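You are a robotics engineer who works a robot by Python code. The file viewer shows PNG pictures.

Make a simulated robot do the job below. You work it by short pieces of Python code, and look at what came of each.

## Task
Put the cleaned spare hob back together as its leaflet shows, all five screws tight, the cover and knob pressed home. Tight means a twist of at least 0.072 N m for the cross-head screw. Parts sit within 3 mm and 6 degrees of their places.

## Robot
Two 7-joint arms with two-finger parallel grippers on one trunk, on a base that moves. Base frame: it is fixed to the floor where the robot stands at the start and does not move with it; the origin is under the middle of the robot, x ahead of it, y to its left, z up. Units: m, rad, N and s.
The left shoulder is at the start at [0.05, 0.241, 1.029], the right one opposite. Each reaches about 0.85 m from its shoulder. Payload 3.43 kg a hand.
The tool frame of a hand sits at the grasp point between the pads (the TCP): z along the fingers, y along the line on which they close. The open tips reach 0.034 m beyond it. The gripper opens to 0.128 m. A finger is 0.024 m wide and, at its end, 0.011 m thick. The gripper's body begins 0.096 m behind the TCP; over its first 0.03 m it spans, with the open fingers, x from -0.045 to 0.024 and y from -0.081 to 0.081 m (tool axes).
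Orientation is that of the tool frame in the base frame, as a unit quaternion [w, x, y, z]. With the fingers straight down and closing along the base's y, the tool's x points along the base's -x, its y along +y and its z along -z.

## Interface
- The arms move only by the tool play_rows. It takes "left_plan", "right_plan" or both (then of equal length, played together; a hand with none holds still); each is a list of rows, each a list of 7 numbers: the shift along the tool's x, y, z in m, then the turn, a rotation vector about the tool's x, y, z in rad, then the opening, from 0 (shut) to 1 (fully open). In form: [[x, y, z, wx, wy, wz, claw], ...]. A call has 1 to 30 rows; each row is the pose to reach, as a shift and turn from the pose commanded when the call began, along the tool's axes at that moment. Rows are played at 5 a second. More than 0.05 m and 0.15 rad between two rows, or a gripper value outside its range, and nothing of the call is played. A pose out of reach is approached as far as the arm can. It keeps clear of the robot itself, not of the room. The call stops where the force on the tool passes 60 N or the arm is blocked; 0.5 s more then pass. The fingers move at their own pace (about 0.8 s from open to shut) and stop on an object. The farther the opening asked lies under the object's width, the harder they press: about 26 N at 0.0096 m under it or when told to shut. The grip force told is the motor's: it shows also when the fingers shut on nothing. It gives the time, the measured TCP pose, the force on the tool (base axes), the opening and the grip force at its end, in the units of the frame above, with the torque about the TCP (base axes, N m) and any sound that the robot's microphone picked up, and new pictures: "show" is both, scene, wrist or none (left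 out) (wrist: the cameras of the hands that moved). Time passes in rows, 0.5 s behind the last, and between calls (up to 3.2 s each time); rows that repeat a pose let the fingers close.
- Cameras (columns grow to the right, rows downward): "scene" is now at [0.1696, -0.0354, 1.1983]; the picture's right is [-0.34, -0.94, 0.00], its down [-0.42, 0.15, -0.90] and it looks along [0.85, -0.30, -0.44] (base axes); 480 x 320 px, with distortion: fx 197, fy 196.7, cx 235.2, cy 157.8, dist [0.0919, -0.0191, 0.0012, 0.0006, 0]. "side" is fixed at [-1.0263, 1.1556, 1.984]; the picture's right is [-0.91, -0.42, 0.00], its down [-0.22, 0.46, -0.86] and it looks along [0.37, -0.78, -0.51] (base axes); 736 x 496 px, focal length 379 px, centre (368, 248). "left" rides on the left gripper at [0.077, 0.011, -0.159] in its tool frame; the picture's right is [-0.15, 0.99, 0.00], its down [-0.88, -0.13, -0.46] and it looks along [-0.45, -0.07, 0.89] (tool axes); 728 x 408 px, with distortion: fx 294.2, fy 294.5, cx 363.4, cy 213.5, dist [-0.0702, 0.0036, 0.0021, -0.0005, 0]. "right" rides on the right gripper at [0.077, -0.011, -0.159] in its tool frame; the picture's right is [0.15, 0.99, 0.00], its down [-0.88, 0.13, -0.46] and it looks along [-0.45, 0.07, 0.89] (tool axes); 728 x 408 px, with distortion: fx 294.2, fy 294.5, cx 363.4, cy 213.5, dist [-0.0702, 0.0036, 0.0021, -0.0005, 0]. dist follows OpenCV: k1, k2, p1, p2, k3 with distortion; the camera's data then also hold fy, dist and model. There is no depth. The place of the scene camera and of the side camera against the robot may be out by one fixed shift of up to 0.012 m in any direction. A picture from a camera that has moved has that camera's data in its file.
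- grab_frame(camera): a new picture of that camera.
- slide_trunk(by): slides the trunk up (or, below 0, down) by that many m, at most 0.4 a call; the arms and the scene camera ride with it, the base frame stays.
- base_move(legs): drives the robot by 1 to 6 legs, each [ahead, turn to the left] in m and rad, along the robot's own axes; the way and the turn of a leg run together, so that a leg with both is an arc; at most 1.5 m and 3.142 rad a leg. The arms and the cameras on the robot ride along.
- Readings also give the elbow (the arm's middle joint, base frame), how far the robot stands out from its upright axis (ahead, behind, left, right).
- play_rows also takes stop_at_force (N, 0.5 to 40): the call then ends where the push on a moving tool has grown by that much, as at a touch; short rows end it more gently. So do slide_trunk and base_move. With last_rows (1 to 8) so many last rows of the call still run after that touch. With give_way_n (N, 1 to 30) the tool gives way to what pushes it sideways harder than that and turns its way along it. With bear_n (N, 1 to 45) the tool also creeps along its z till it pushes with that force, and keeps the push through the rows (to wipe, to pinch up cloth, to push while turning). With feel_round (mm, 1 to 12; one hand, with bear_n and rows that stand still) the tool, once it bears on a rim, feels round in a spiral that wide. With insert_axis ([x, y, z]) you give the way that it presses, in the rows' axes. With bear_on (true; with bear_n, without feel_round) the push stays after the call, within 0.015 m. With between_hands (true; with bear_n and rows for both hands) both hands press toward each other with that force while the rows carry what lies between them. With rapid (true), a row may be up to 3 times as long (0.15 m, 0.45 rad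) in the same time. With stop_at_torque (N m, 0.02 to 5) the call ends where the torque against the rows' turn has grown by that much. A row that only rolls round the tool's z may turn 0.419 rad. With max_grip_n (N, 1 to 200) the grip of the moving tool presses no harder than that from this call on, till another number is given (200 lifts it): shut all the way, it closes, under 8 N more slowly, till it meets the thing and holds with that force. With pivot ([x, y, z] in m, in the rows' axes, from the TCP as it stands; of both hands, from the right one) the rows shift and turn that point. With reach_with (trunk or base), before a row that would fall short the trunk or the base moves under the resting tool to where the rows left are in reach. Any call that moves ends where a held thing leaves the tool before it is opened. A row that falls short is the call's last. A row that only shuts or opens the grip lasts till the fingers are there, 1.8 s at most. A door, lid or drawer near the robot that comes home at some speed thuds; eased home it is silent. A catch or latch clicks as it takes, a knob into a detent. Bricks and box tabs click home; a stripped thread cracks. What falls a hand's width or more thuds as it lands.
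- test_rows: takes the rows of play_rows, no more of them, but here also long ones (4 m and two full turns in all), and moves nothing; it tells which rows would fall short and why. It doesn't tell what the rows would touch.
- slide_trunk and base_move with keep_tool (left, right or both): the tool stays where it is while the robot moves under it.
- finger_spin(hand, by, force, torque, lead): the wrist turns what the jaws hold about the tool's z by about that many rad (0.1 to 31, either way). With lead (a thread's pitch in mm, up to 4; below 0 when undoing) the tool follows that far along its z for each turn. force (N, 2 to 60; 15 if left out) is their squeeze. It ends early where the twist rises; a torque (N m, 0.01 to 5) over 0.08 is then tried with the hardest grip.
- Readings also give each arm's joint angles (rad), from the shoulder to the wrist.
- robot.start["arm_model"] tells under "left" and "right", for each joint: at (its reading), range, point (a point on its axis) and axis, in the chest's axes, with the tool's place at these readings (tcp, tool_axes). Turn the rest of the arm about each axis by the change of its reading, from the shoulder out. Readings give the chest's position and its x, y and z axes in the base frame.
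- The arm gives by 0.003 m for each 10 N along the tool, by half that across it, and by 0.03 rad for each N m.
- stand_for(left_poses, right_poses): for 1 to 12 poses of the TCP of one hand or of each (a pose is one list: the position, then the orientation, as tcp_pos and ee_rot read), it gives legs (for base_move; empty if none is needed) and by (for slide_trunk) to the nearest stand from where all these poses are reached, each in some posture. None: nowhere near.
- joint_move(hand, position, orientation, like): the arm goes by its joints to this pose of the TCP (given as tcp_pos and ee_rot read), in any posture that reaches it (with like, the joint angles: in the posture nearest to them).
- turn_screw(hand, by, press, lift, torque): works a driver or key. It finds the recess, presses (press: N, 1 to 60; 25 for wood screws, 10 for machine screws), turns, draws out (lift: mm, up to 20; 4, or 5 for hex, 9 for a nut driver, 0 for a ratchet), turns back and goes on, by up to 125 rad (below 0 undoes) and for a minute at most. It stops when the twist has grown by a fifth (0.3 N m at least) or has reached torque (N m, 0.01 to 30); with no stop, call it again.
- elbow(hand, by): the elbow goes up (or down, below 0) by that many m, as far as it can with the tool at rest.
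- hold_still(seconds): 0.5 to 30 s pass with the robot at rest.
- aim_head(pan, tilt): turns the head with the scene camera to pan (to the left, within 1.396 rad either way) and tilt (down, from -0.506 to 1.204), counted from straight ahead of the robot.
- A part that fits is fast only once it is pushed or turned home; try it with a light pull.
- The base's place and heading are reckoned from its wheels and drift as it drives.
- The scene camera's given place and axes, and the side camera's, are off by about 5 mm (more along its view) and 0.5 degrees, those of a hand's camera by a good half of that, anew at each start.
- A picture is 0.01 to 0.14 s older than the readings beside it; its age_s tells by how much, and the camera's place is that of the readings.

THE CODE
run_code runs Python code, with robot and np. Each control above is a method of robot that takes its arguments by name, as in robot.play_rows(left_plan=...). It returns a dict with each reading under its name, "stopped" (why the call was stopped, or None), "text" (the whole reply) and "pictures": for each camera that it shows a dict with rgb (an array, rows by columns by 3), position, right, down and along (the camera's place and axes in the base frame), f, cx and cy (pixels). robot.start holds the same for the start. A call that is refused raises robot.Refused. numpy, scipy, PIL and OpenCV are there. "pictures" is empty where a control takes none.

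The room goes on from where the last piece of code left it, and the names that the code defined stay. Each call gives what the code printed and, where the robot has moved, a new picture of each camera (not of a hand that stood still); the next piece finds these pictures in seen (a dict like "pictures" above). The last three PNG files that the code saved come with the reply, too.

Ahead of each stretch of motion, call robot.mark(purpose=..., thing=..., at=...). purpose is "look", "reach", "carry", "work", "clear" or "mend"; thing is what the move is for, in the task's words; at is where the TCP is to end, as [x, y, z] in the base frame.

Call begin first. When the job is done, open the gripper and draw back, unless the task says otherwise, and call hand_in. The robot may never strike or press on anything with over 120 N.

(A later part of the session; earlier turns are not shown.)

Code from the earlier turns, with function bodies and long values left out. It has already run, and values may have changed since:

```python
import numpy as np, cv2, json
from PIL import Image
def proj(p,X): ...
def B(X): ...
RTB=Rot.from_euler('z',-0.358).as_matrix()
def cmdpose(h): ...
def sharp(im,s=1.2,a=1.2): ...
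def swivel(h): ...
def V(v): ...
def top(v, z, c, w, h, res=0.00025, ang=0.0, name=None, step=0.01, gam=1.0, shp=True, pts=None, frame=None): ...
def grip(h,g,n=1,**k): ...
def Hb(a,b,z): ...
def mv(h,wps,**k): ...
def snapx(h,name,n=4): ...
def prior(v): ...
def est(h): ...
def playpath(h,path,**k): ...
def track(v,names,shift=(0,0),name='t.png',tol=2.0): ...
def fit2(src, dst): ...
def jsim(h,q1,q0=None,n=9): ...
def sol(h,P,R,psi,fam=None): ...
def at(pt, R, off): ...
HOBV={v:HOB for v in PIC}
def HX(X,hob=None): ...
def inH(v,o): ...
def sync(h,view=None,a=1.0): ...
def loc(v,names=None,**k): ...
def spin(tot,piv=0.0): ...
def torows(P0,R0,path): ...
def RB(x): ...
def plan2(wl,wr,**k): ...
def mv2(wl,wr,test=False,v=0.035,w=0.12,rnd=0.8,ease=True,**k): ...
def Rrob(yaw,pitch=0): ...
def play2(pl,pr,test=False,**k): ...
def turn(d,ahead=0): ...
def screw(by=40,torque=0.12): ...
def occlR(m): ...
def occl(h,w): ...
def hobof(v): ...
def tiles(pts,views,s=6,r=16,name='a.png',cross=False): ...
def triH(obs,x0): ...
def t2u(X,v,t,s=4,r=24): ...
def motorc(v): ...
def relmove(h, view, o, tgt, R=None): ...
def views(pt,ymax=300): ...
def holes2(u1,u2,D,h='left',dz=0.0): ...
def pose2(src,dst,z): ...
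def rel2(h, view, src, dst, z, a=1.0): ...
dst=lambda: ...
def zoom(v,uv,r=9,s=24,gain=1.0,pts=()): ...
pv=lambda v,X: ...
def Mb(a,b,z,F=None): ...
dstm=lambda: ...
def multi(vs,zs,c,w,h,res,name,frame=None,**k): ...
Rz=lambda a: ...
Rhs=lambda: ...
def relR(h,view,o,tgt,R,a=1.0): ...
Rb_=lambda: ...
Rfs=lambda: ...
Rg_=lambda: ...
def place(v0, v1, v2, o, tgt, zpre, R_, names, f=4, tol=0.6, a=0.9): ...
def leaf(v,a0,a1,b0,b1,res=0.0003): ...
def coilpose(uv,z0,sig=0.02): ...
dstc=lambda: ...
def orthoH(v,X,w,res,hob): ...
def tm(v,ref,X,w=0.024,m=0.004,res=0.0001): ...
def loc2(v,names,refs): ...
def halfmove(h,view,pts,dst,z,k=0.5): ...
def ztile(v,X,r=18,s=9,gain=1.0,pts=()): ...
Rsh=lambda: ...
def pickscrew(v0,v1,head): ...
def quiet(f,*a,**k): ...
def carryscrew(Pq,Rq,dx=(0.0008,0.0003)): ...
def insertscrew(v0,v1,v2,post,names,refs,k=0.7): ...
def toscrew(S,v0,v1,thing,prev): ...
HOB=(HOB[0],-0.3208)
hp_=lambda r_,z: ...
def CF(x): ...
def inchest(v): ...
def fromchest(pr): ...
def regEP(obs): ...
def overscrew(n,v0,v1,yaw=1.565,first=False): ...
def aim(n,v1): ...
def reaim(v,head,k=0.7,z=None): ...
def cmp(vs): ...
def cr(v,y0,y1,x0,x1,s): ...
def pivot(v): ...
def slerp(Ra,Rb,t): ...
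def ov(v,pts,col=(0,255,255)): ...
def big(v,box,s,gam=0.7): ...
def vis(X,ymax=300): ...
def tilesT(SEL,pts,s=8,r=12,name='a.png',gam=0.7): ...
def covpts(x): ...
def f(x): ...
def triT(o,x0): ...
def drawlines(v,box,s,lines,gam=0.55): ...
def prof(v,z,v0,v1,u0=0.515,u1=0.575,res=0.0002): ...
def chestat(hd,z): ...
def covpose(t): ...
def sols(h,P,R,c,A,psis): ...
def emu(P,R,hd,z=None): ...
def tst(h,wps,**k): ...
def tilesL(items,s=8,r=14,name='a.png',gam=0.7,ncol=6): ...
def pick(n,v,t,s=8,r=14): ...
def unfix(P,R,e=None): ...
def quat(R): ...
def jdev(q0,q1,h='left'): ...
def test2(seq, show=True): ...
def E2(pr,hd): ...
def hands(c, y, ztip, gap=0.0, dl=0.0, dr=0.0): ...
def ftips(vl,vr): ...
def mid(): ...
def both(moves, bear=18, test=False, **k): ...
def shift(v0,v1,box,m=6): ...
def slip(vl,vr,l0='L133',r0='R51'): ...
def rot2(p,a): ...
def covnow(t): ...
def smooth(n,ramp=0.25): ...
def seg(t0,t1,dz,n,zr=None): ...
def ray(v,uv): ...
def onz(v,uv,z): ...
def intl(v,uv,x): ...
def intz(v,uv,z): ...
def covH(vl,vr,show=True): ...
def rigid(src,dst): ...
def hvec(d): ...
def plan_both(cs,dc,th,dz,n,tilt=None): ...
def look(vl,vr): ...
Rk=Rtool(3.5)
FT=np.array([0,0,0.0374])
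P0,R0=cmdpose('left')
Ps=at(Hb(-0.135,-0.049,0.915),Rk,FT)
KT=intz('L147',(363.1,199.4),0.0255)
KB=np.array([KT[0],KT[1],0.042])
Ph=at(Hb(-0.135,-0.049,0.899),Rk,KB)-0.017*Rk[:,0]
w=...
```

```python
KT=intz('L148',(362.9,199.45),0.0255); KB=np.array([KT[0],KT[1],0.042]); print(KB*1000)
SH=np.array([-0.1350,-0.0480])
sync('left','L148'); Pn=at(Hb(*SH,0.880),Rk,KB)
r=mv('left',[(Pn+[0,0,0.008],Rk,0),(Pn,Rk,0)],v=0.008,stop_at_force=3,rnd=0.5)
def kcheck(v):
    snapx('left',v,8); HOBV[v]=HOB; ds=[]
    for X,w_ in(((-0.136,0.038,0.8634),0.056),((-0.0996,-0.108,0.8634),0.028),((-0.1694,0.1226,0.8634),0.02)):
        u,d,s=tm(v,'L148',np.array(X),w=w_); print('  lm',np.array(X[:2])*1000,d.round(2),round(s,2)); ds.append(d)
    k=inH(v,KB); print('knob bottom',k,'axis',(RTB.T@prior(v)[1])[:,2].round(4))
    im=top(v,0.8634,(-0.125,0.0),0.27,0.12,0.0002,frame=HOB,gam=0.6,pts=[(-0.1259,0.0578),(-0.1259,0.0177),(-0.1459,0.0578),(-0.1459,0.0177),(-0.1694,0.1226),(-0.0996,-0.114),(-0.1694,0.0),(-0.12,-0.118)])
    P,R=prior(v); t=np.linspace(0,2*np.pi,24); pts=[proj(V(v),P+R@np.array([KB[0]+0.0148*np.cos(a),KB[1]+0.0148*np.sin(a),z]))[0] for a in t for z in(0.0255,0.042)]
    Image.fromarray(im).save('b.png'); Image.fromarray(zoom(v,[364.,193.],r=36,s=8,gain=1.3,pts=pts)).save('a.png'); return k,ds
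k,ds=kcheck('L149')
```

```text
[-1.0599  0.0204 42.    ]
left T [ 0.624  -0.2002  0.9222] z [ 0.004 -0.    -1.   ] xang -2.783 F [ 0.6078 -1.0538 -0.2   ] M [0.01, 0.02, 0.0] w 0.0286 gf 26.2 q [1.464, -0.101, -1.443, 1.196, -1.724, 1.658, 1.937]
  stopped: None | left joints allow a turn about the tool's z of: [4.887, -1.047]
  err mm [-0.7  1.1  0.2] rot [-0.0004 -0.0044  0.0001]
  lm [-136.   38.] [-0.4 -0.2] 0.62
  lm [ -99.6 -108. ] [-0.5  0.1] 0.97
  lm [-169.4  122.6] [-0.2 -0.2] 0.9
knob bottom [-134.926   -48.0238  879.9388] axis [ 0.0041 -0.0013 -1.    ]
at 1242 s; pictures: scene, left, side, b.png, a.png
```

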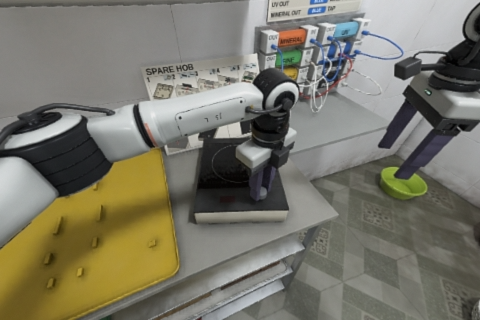

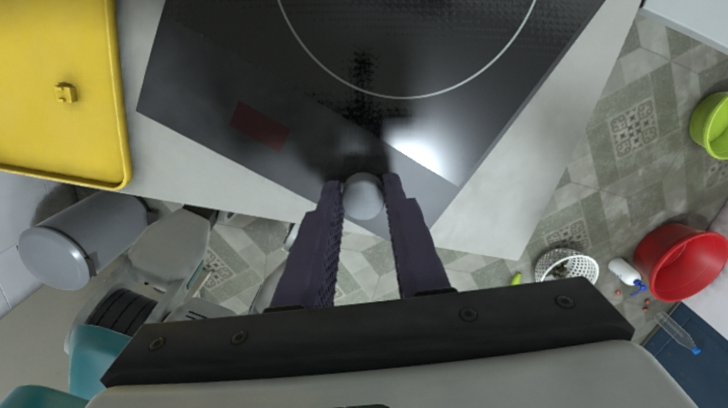

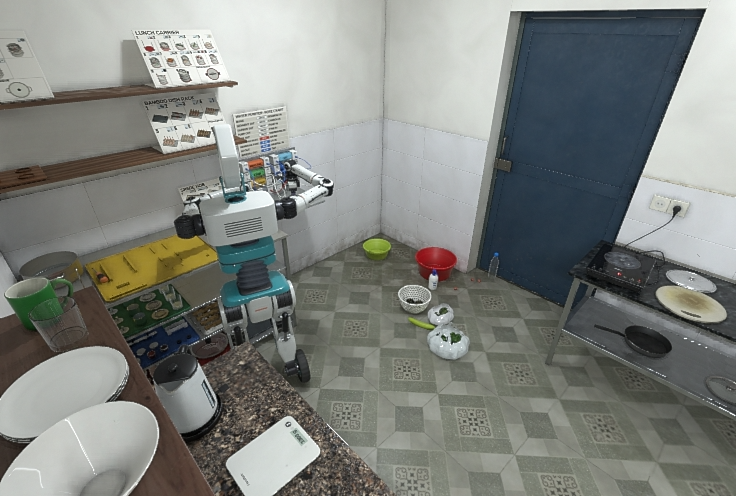

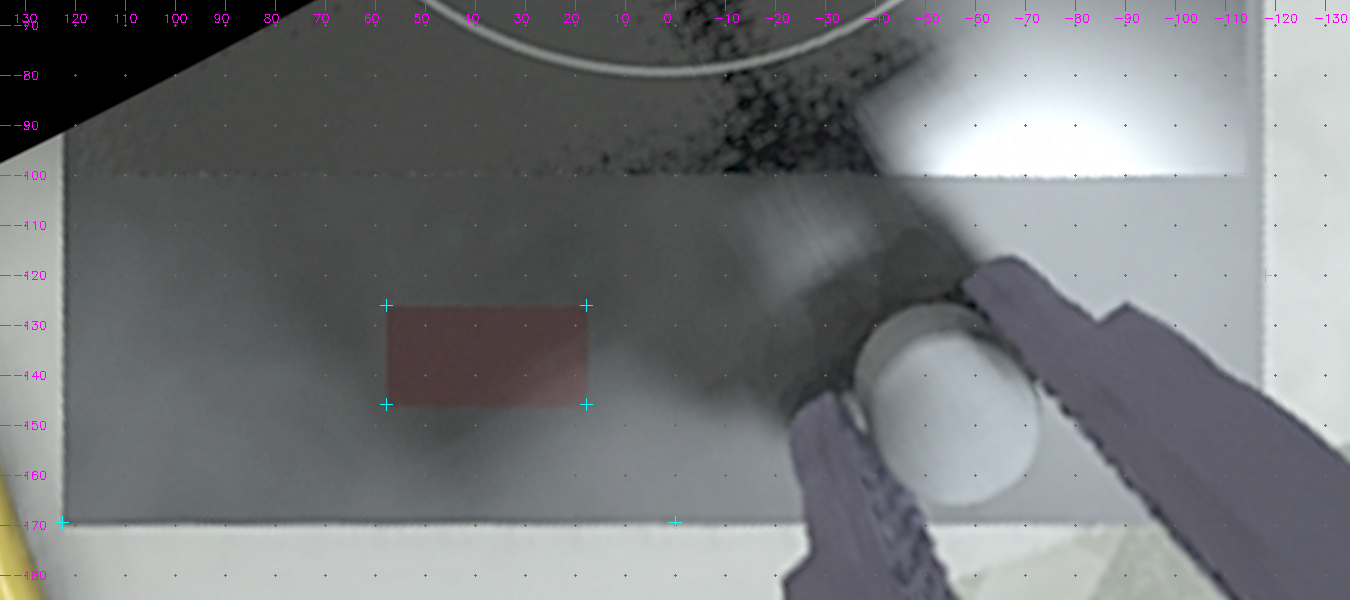

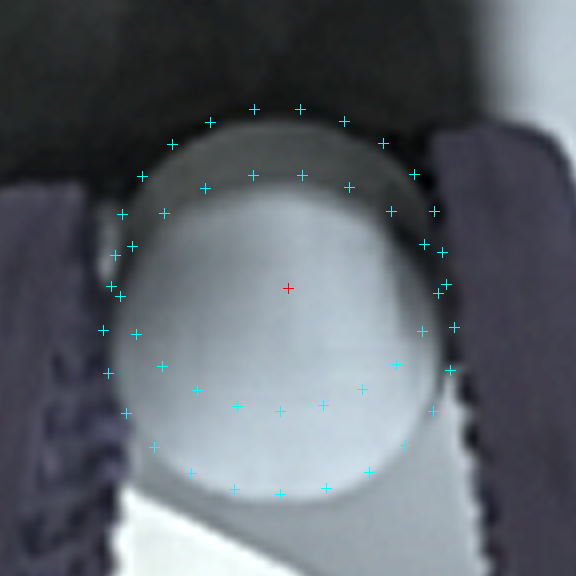

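```python
KB[0]-=0.0008
P0,R0=cmdpose('left')
robot.mark(purpose='work',thing='knob',at=(P0-[0,0,0.016]).tolist())
zs=np.r_[0.0015,0.003,0.003+0.0008*np.arange(1,17)]
r=playpath('left',[(P0+hvec([0.0001*min(1,z/0.003),0.0004*min(1,z/0.003),-z]),R0,0) for z in zs],stop_at_force=4)
k,ds=kcheck('L150')
```

```text
left T [ 0.6244 -0.2011  0.9074] z [ 0.006  0.002 -1.   ] xang -2.783 F [-0.3746 -0.1402  3.1   ] M [0.08, -0.05, 0.01] w 0.0286 gf 25.7 q [1.443, -0.101, -1.463, 1.192, -1.738, 1.639, 1.936]
  stopped: None | left joints allow a turn about the tool's z of: [4.887, -1.047] / heard: snap
  lm [-136.   38.] [-0.2 -0.2] 0.68
  lm [ -99.6 -108. ] [-0.3  0.6] 0.93
  lm [-169.4  122.6] [ 0.  -0.5] 0.76
knob bottom [-135.8517  -48.1869  865.3628] axis [ 0.0052  0.0027 -1.    ]
at 1246 s; pictures: scene, left, side, b.png, a.png
```

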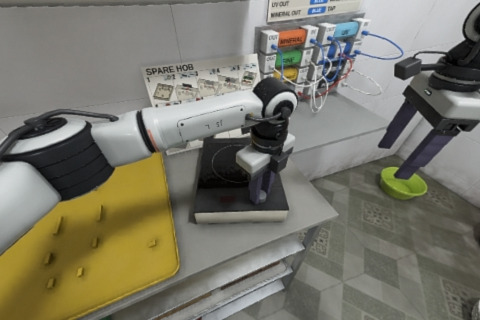

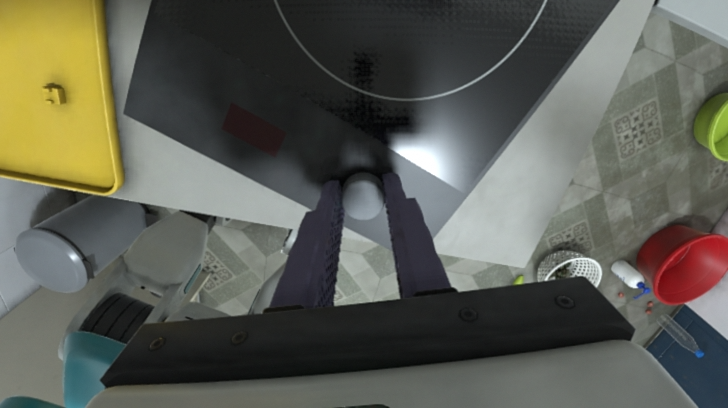

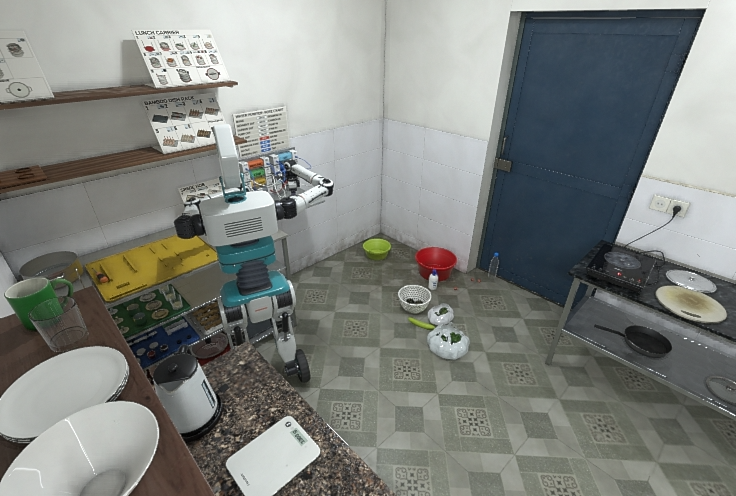

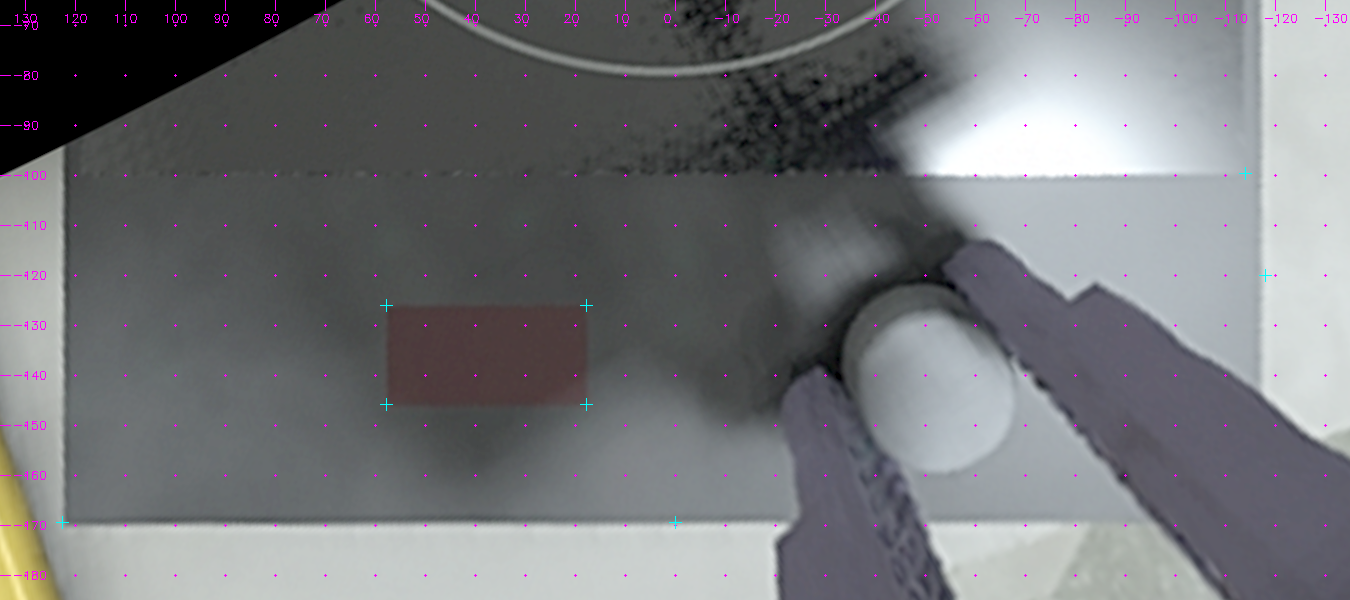

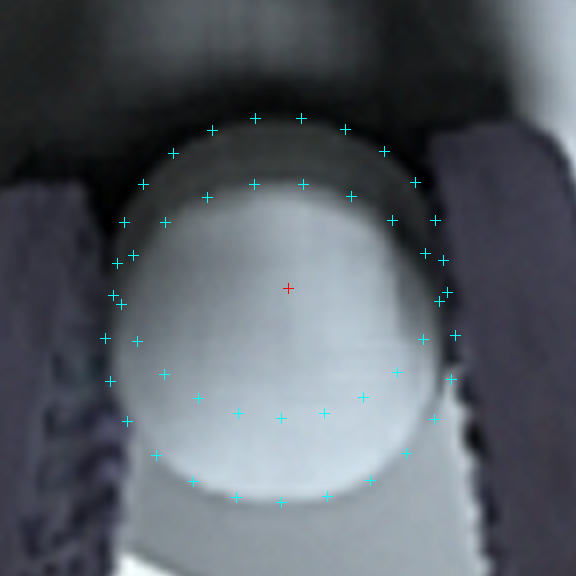

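```python
P0,R0=cmdpose('left')
r=playpath('left',[(P0-[0,0,z],R0,0) for z in(0.0008,0.0016,0.0022,0.0022,0.0022)],stop_at_force=9)
snapx('left','L151'); HOBV['L151']=HOB; print(inH('L151',KB),shift('L150','L151',(346,180,382,222),3))
```

```text
left T [ 0.6246 -0.2011  0.9074] z [ 0.003  0.003 -1.   ] xang -2.781 F [-0.5492  1.1825  6.8   ] M [0.19, 0.05, 0.02] w 0.0286 gf 26.0 q [1.443, -0.103, -1.461, 1.185, -1.737, 1.639, 1.93]
  stopped: None | left joints allow a turn about the tool's z of: [4.887, -1.047]
[-135.1454  -48.4164  865.6845] (0.0, 0.0, 1.0)
at 1247 s; pictures: scene, side
```

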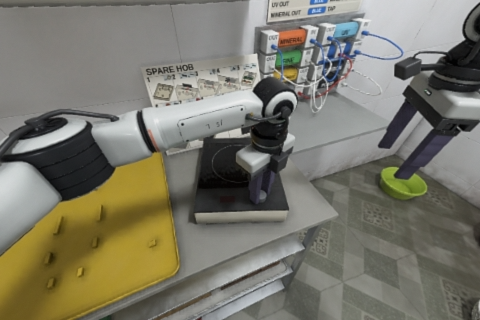

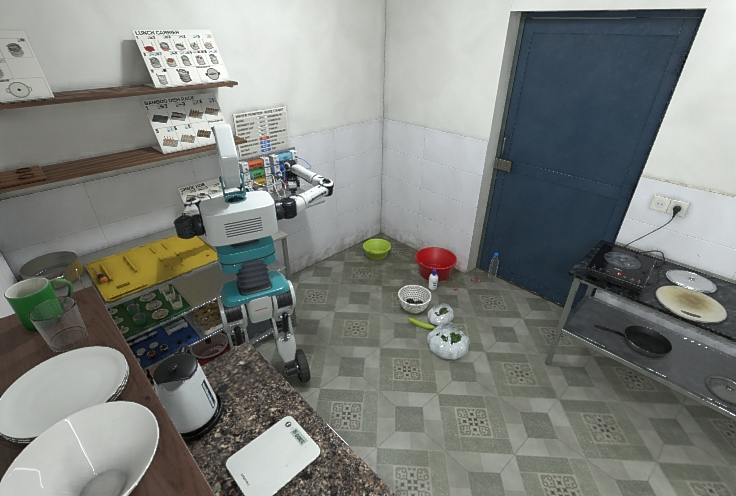

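```python
P0,R0=cmdpose('left')
r=playpath('left',[(P0+[0,0,z],R0,0) for z in(0.002,0.0038,0.005,0.0058,0.0058,0.0058,0.0058)])
snapx('left','L152'); HOBV['L152']=HOB; print(inH('L152',KB),shift('L150','L152',(346,180,382,222),3),shift('L151','L152',(216,98,290,162),3))
```

```text
left T [ 0.624  -0.2018  0.9088] z [ 0.006  0.002 -1.   ] xang -2.781 F [ 0.3403  1.0882 -0.4   ] M [0.04, -0.02, 0.0] w 0.0286 gf 26.0 q [1.445, -0.101, -1.461, 1.194, -1.738, 1.639, 1.937]
  stopped: None | left joints allow a turn about the tool's z of: [4.887, -1.047]
[-135.327   -48.7054  866.5754] (0.0, 0.0, 1.0) (0.5, -1.0, 0.99)
at 1249 s; pictures: scene, side
```

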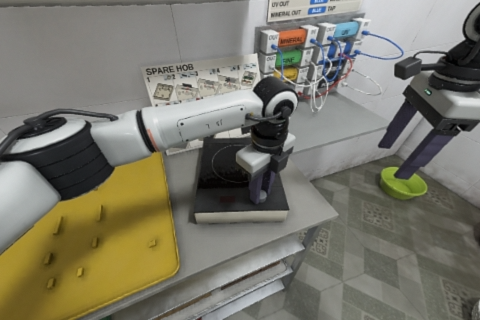

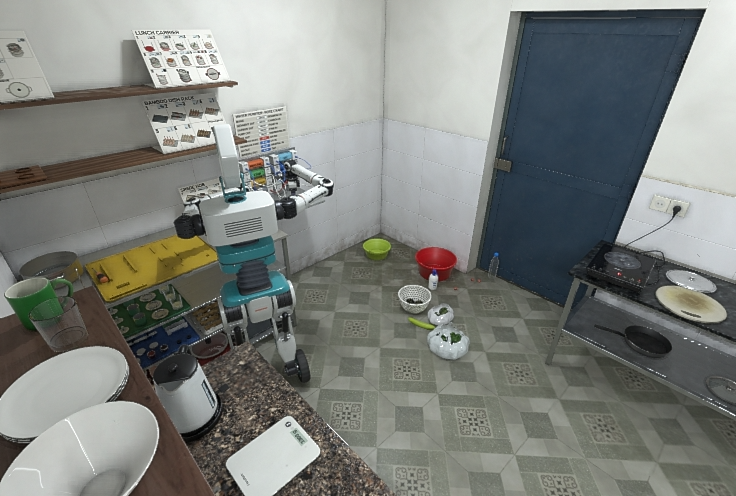

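```python
P0,R0=cmdpose('left')
r=playpath('left',[(P0-[0,0,z],R0,0) for z in(0.001,0.002,0.003,0.004,0.005,0.006,0.0066,0.0066,0.0066)],stop_at_force=11)
snapx('left','L153'); HOBV['L153']=HOB; print(inH('L153',KB),shift('L150','L153',(346,180,382,222),3),shift('L151','L153',(216,98,290,162),3))
```

```text
left T [ 0.623  -0.2016  0.9074] z [ 0.006  0.002 -1.   ] xang -2.781 F [0.1651 1.5565 7.4   ] M [0.17, -0.02, 0.01] w 0.0286 gf 26.5 q [1.443, -0.103, -1.463, 1.189, -1.738, 1.637, 1.934]
  stopped: None | left joints allow a turn about the tool's z of: [4.887, -1.047]
[-135.5836  -48.509   865.6195] (0.0, 0.0, 1.0) (0.0, -0.375, 0.99)
at 1251 s; pictures: scene, side
```

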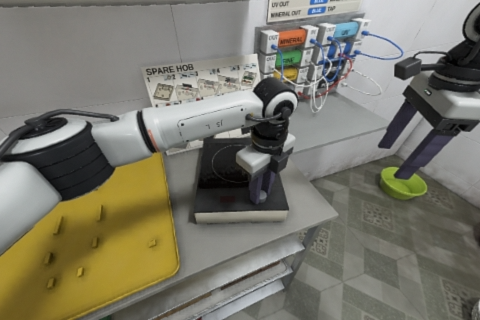

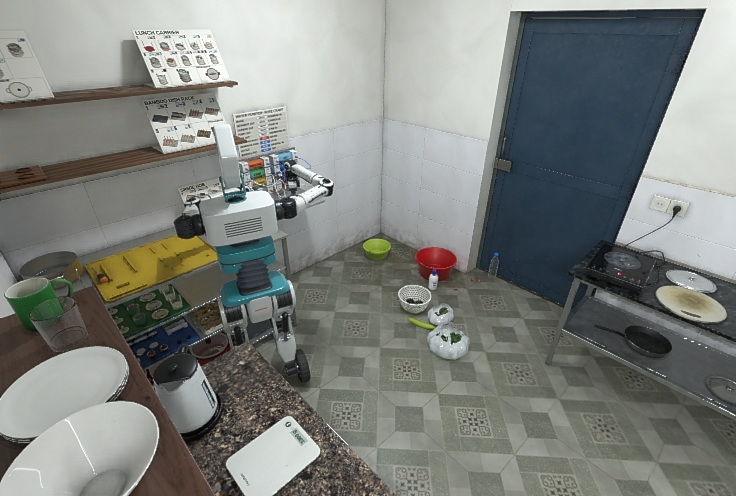

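```python
P0,R0=cmdpose('left')
Pend=B((0.58,0.10,1.01))
robot.mark(purpose='clear',thing='knob',at=Pend.tolist())
r=playpath('left',[(P0+[0,0,0.002],R0,0),(P0+[0,0,0.0036],R0,0),(P0+[0,0,0.0036],R0,0.42)])
P0,R0=cmdpose('left')
r=mv('left',[(P0+[0,0,0.045],R0,0.5),(Pend*0.3+P0*0.7+[0,0,0.05],R0,0.7),(Pend,R0,0.7)],v=0.03)
snapx('left','L154'); HOBV['L154']=HOB
ims=[robot.grab_frame(camera='scene')['pictures']['scene']['rgb'].astype(np.float32) for _ in range(8)]
S=np.mean(ims,0).astype(np.uint8)
Image.fromarray(cv2.resize(sharp(S,1.0,0.8)[55:240,130:345],None,fx=5,fy=5,interpolation=cv2.INTER_CUBIC)).save('a.png')
Image.fromarray(big('L154',(420,0,728,230),4,0.8)).save('b.png')
```

```text
left T [ 0.6244 -0.201   0.9069] z [ 0.006  0.002 -1.   ] xang -2.781 F [ 0.4447 -0.0472 -0.6   ] M [0.02, 0.0, 0.01] w 0.0539 gf 0.0 q [1.443, -0.101, -1.464, 1.192, -1.738, 1.637, 1.934]
  stopped: None | left joints allow a turn about the tool's z of: [4.887, -1.047]
left T [0.5783 0.1002 1.0085] z [ 0.  0. -1.] xang -2.783 F [-0.1752  0.4683  1.4   ] M [-0.02, -0.01, 0.0] w 0.0896 gf 0.2 q [1.623, 0.887, -1.311, 2.262, -1.351, 1.777, 2.056]
  stopped: None | left joints allow a turn about the tool's z of: [5.061, -0.873]
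  err mm [-1.7  0.2 -1.5] rot [0.     0.     0.0001]
at 1255 s; pictures: scene, left, side, a.png, b.png
```

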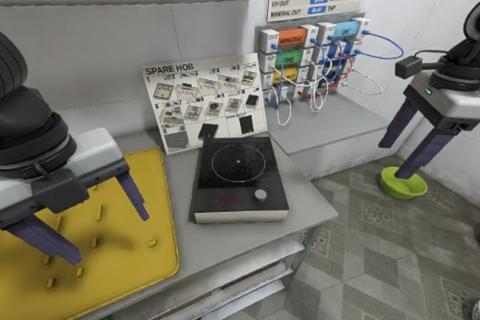

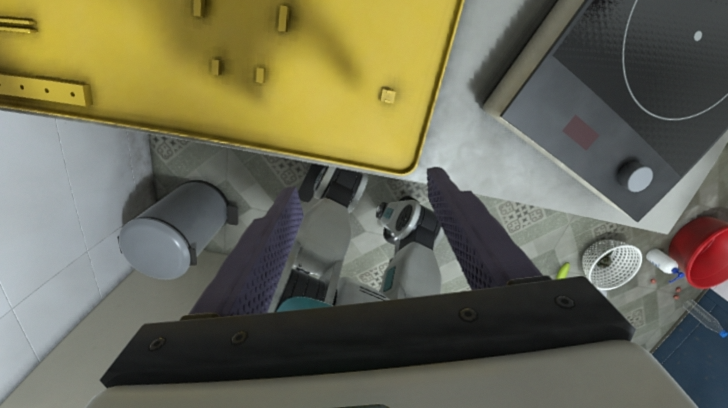

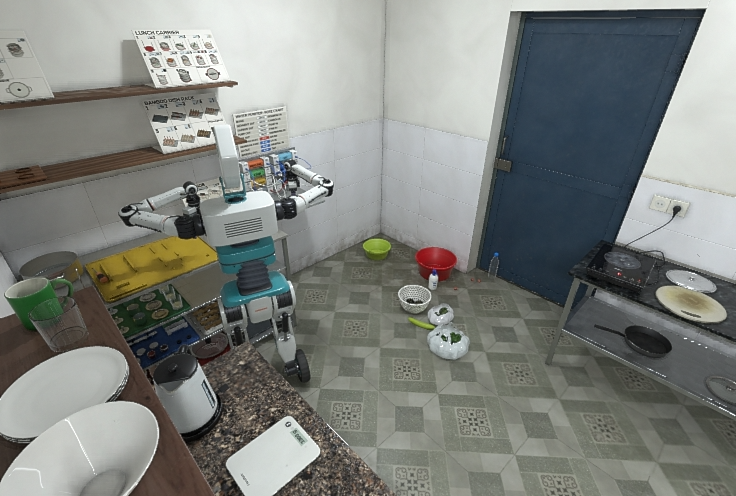

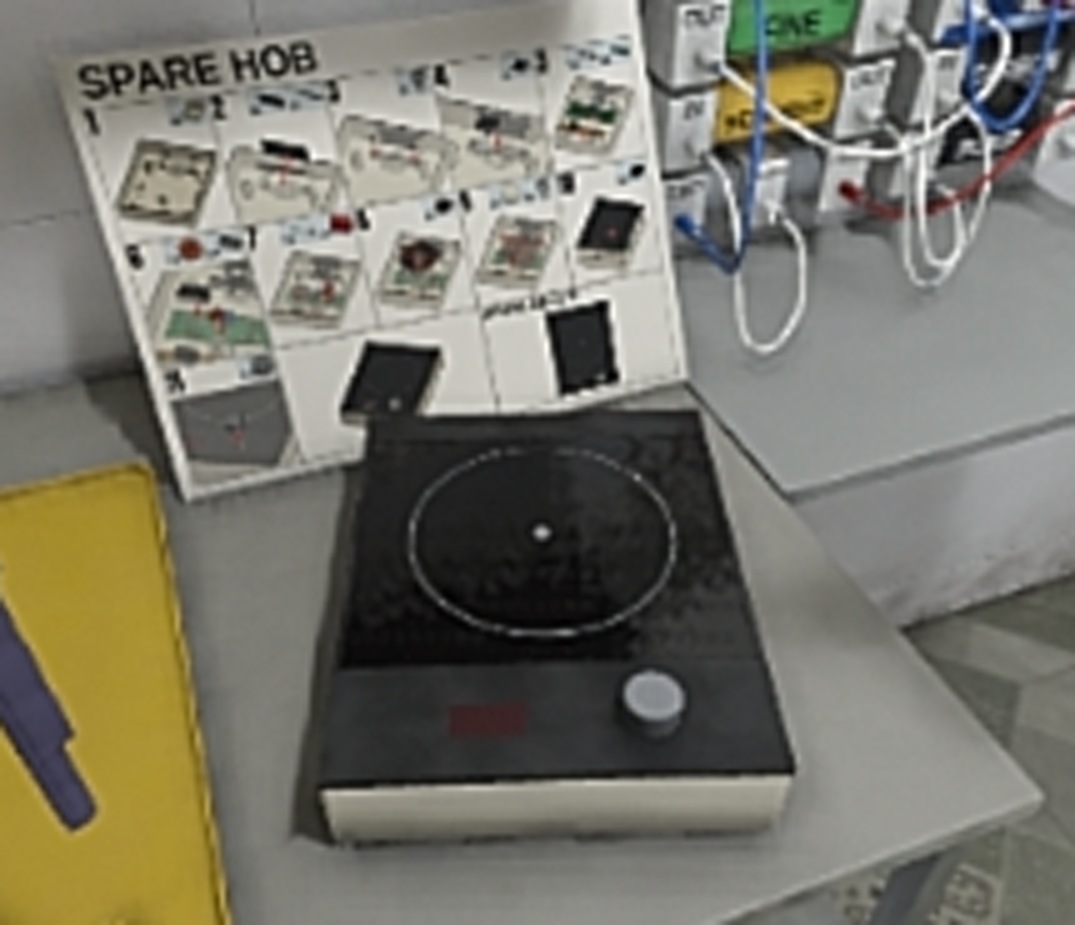

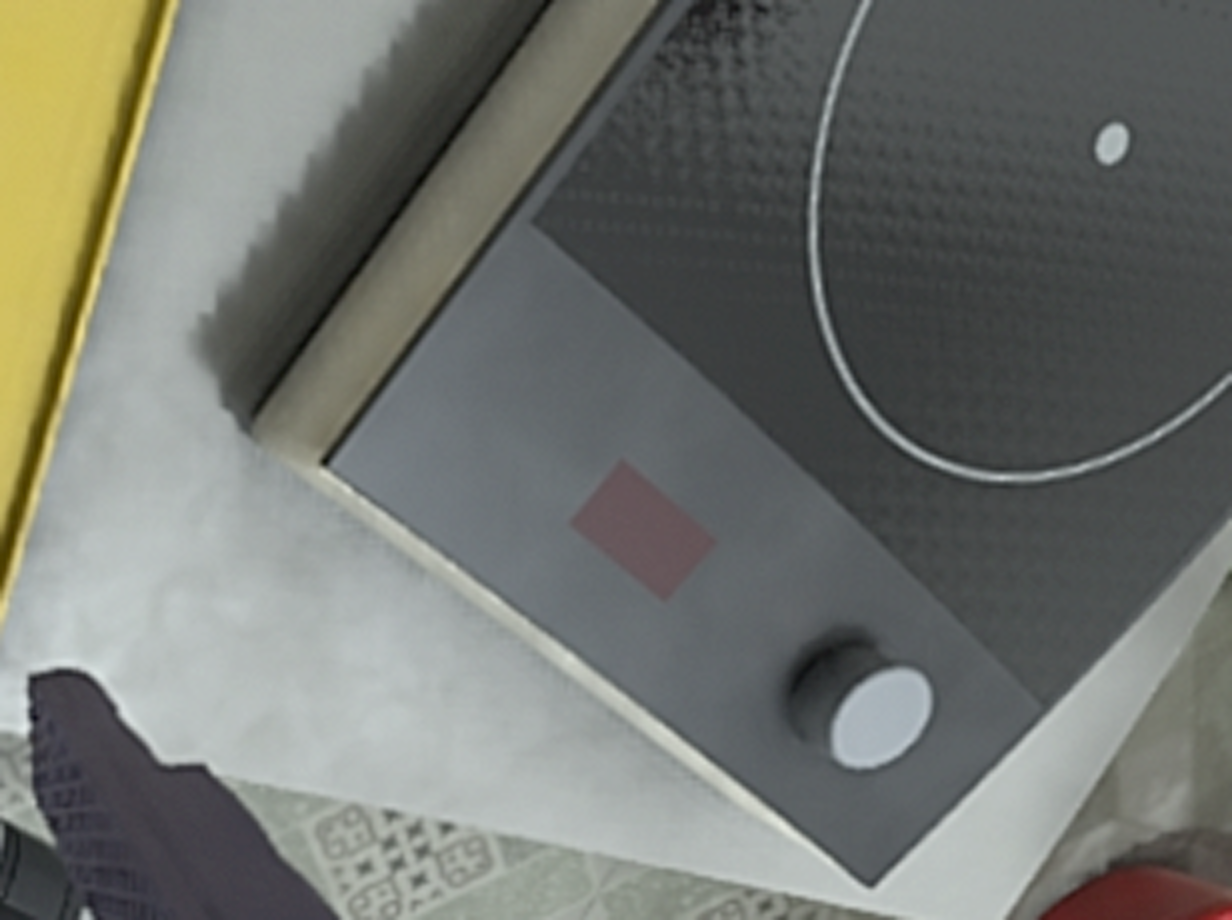

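Request:
hand_in()

```text
Handed in.
```

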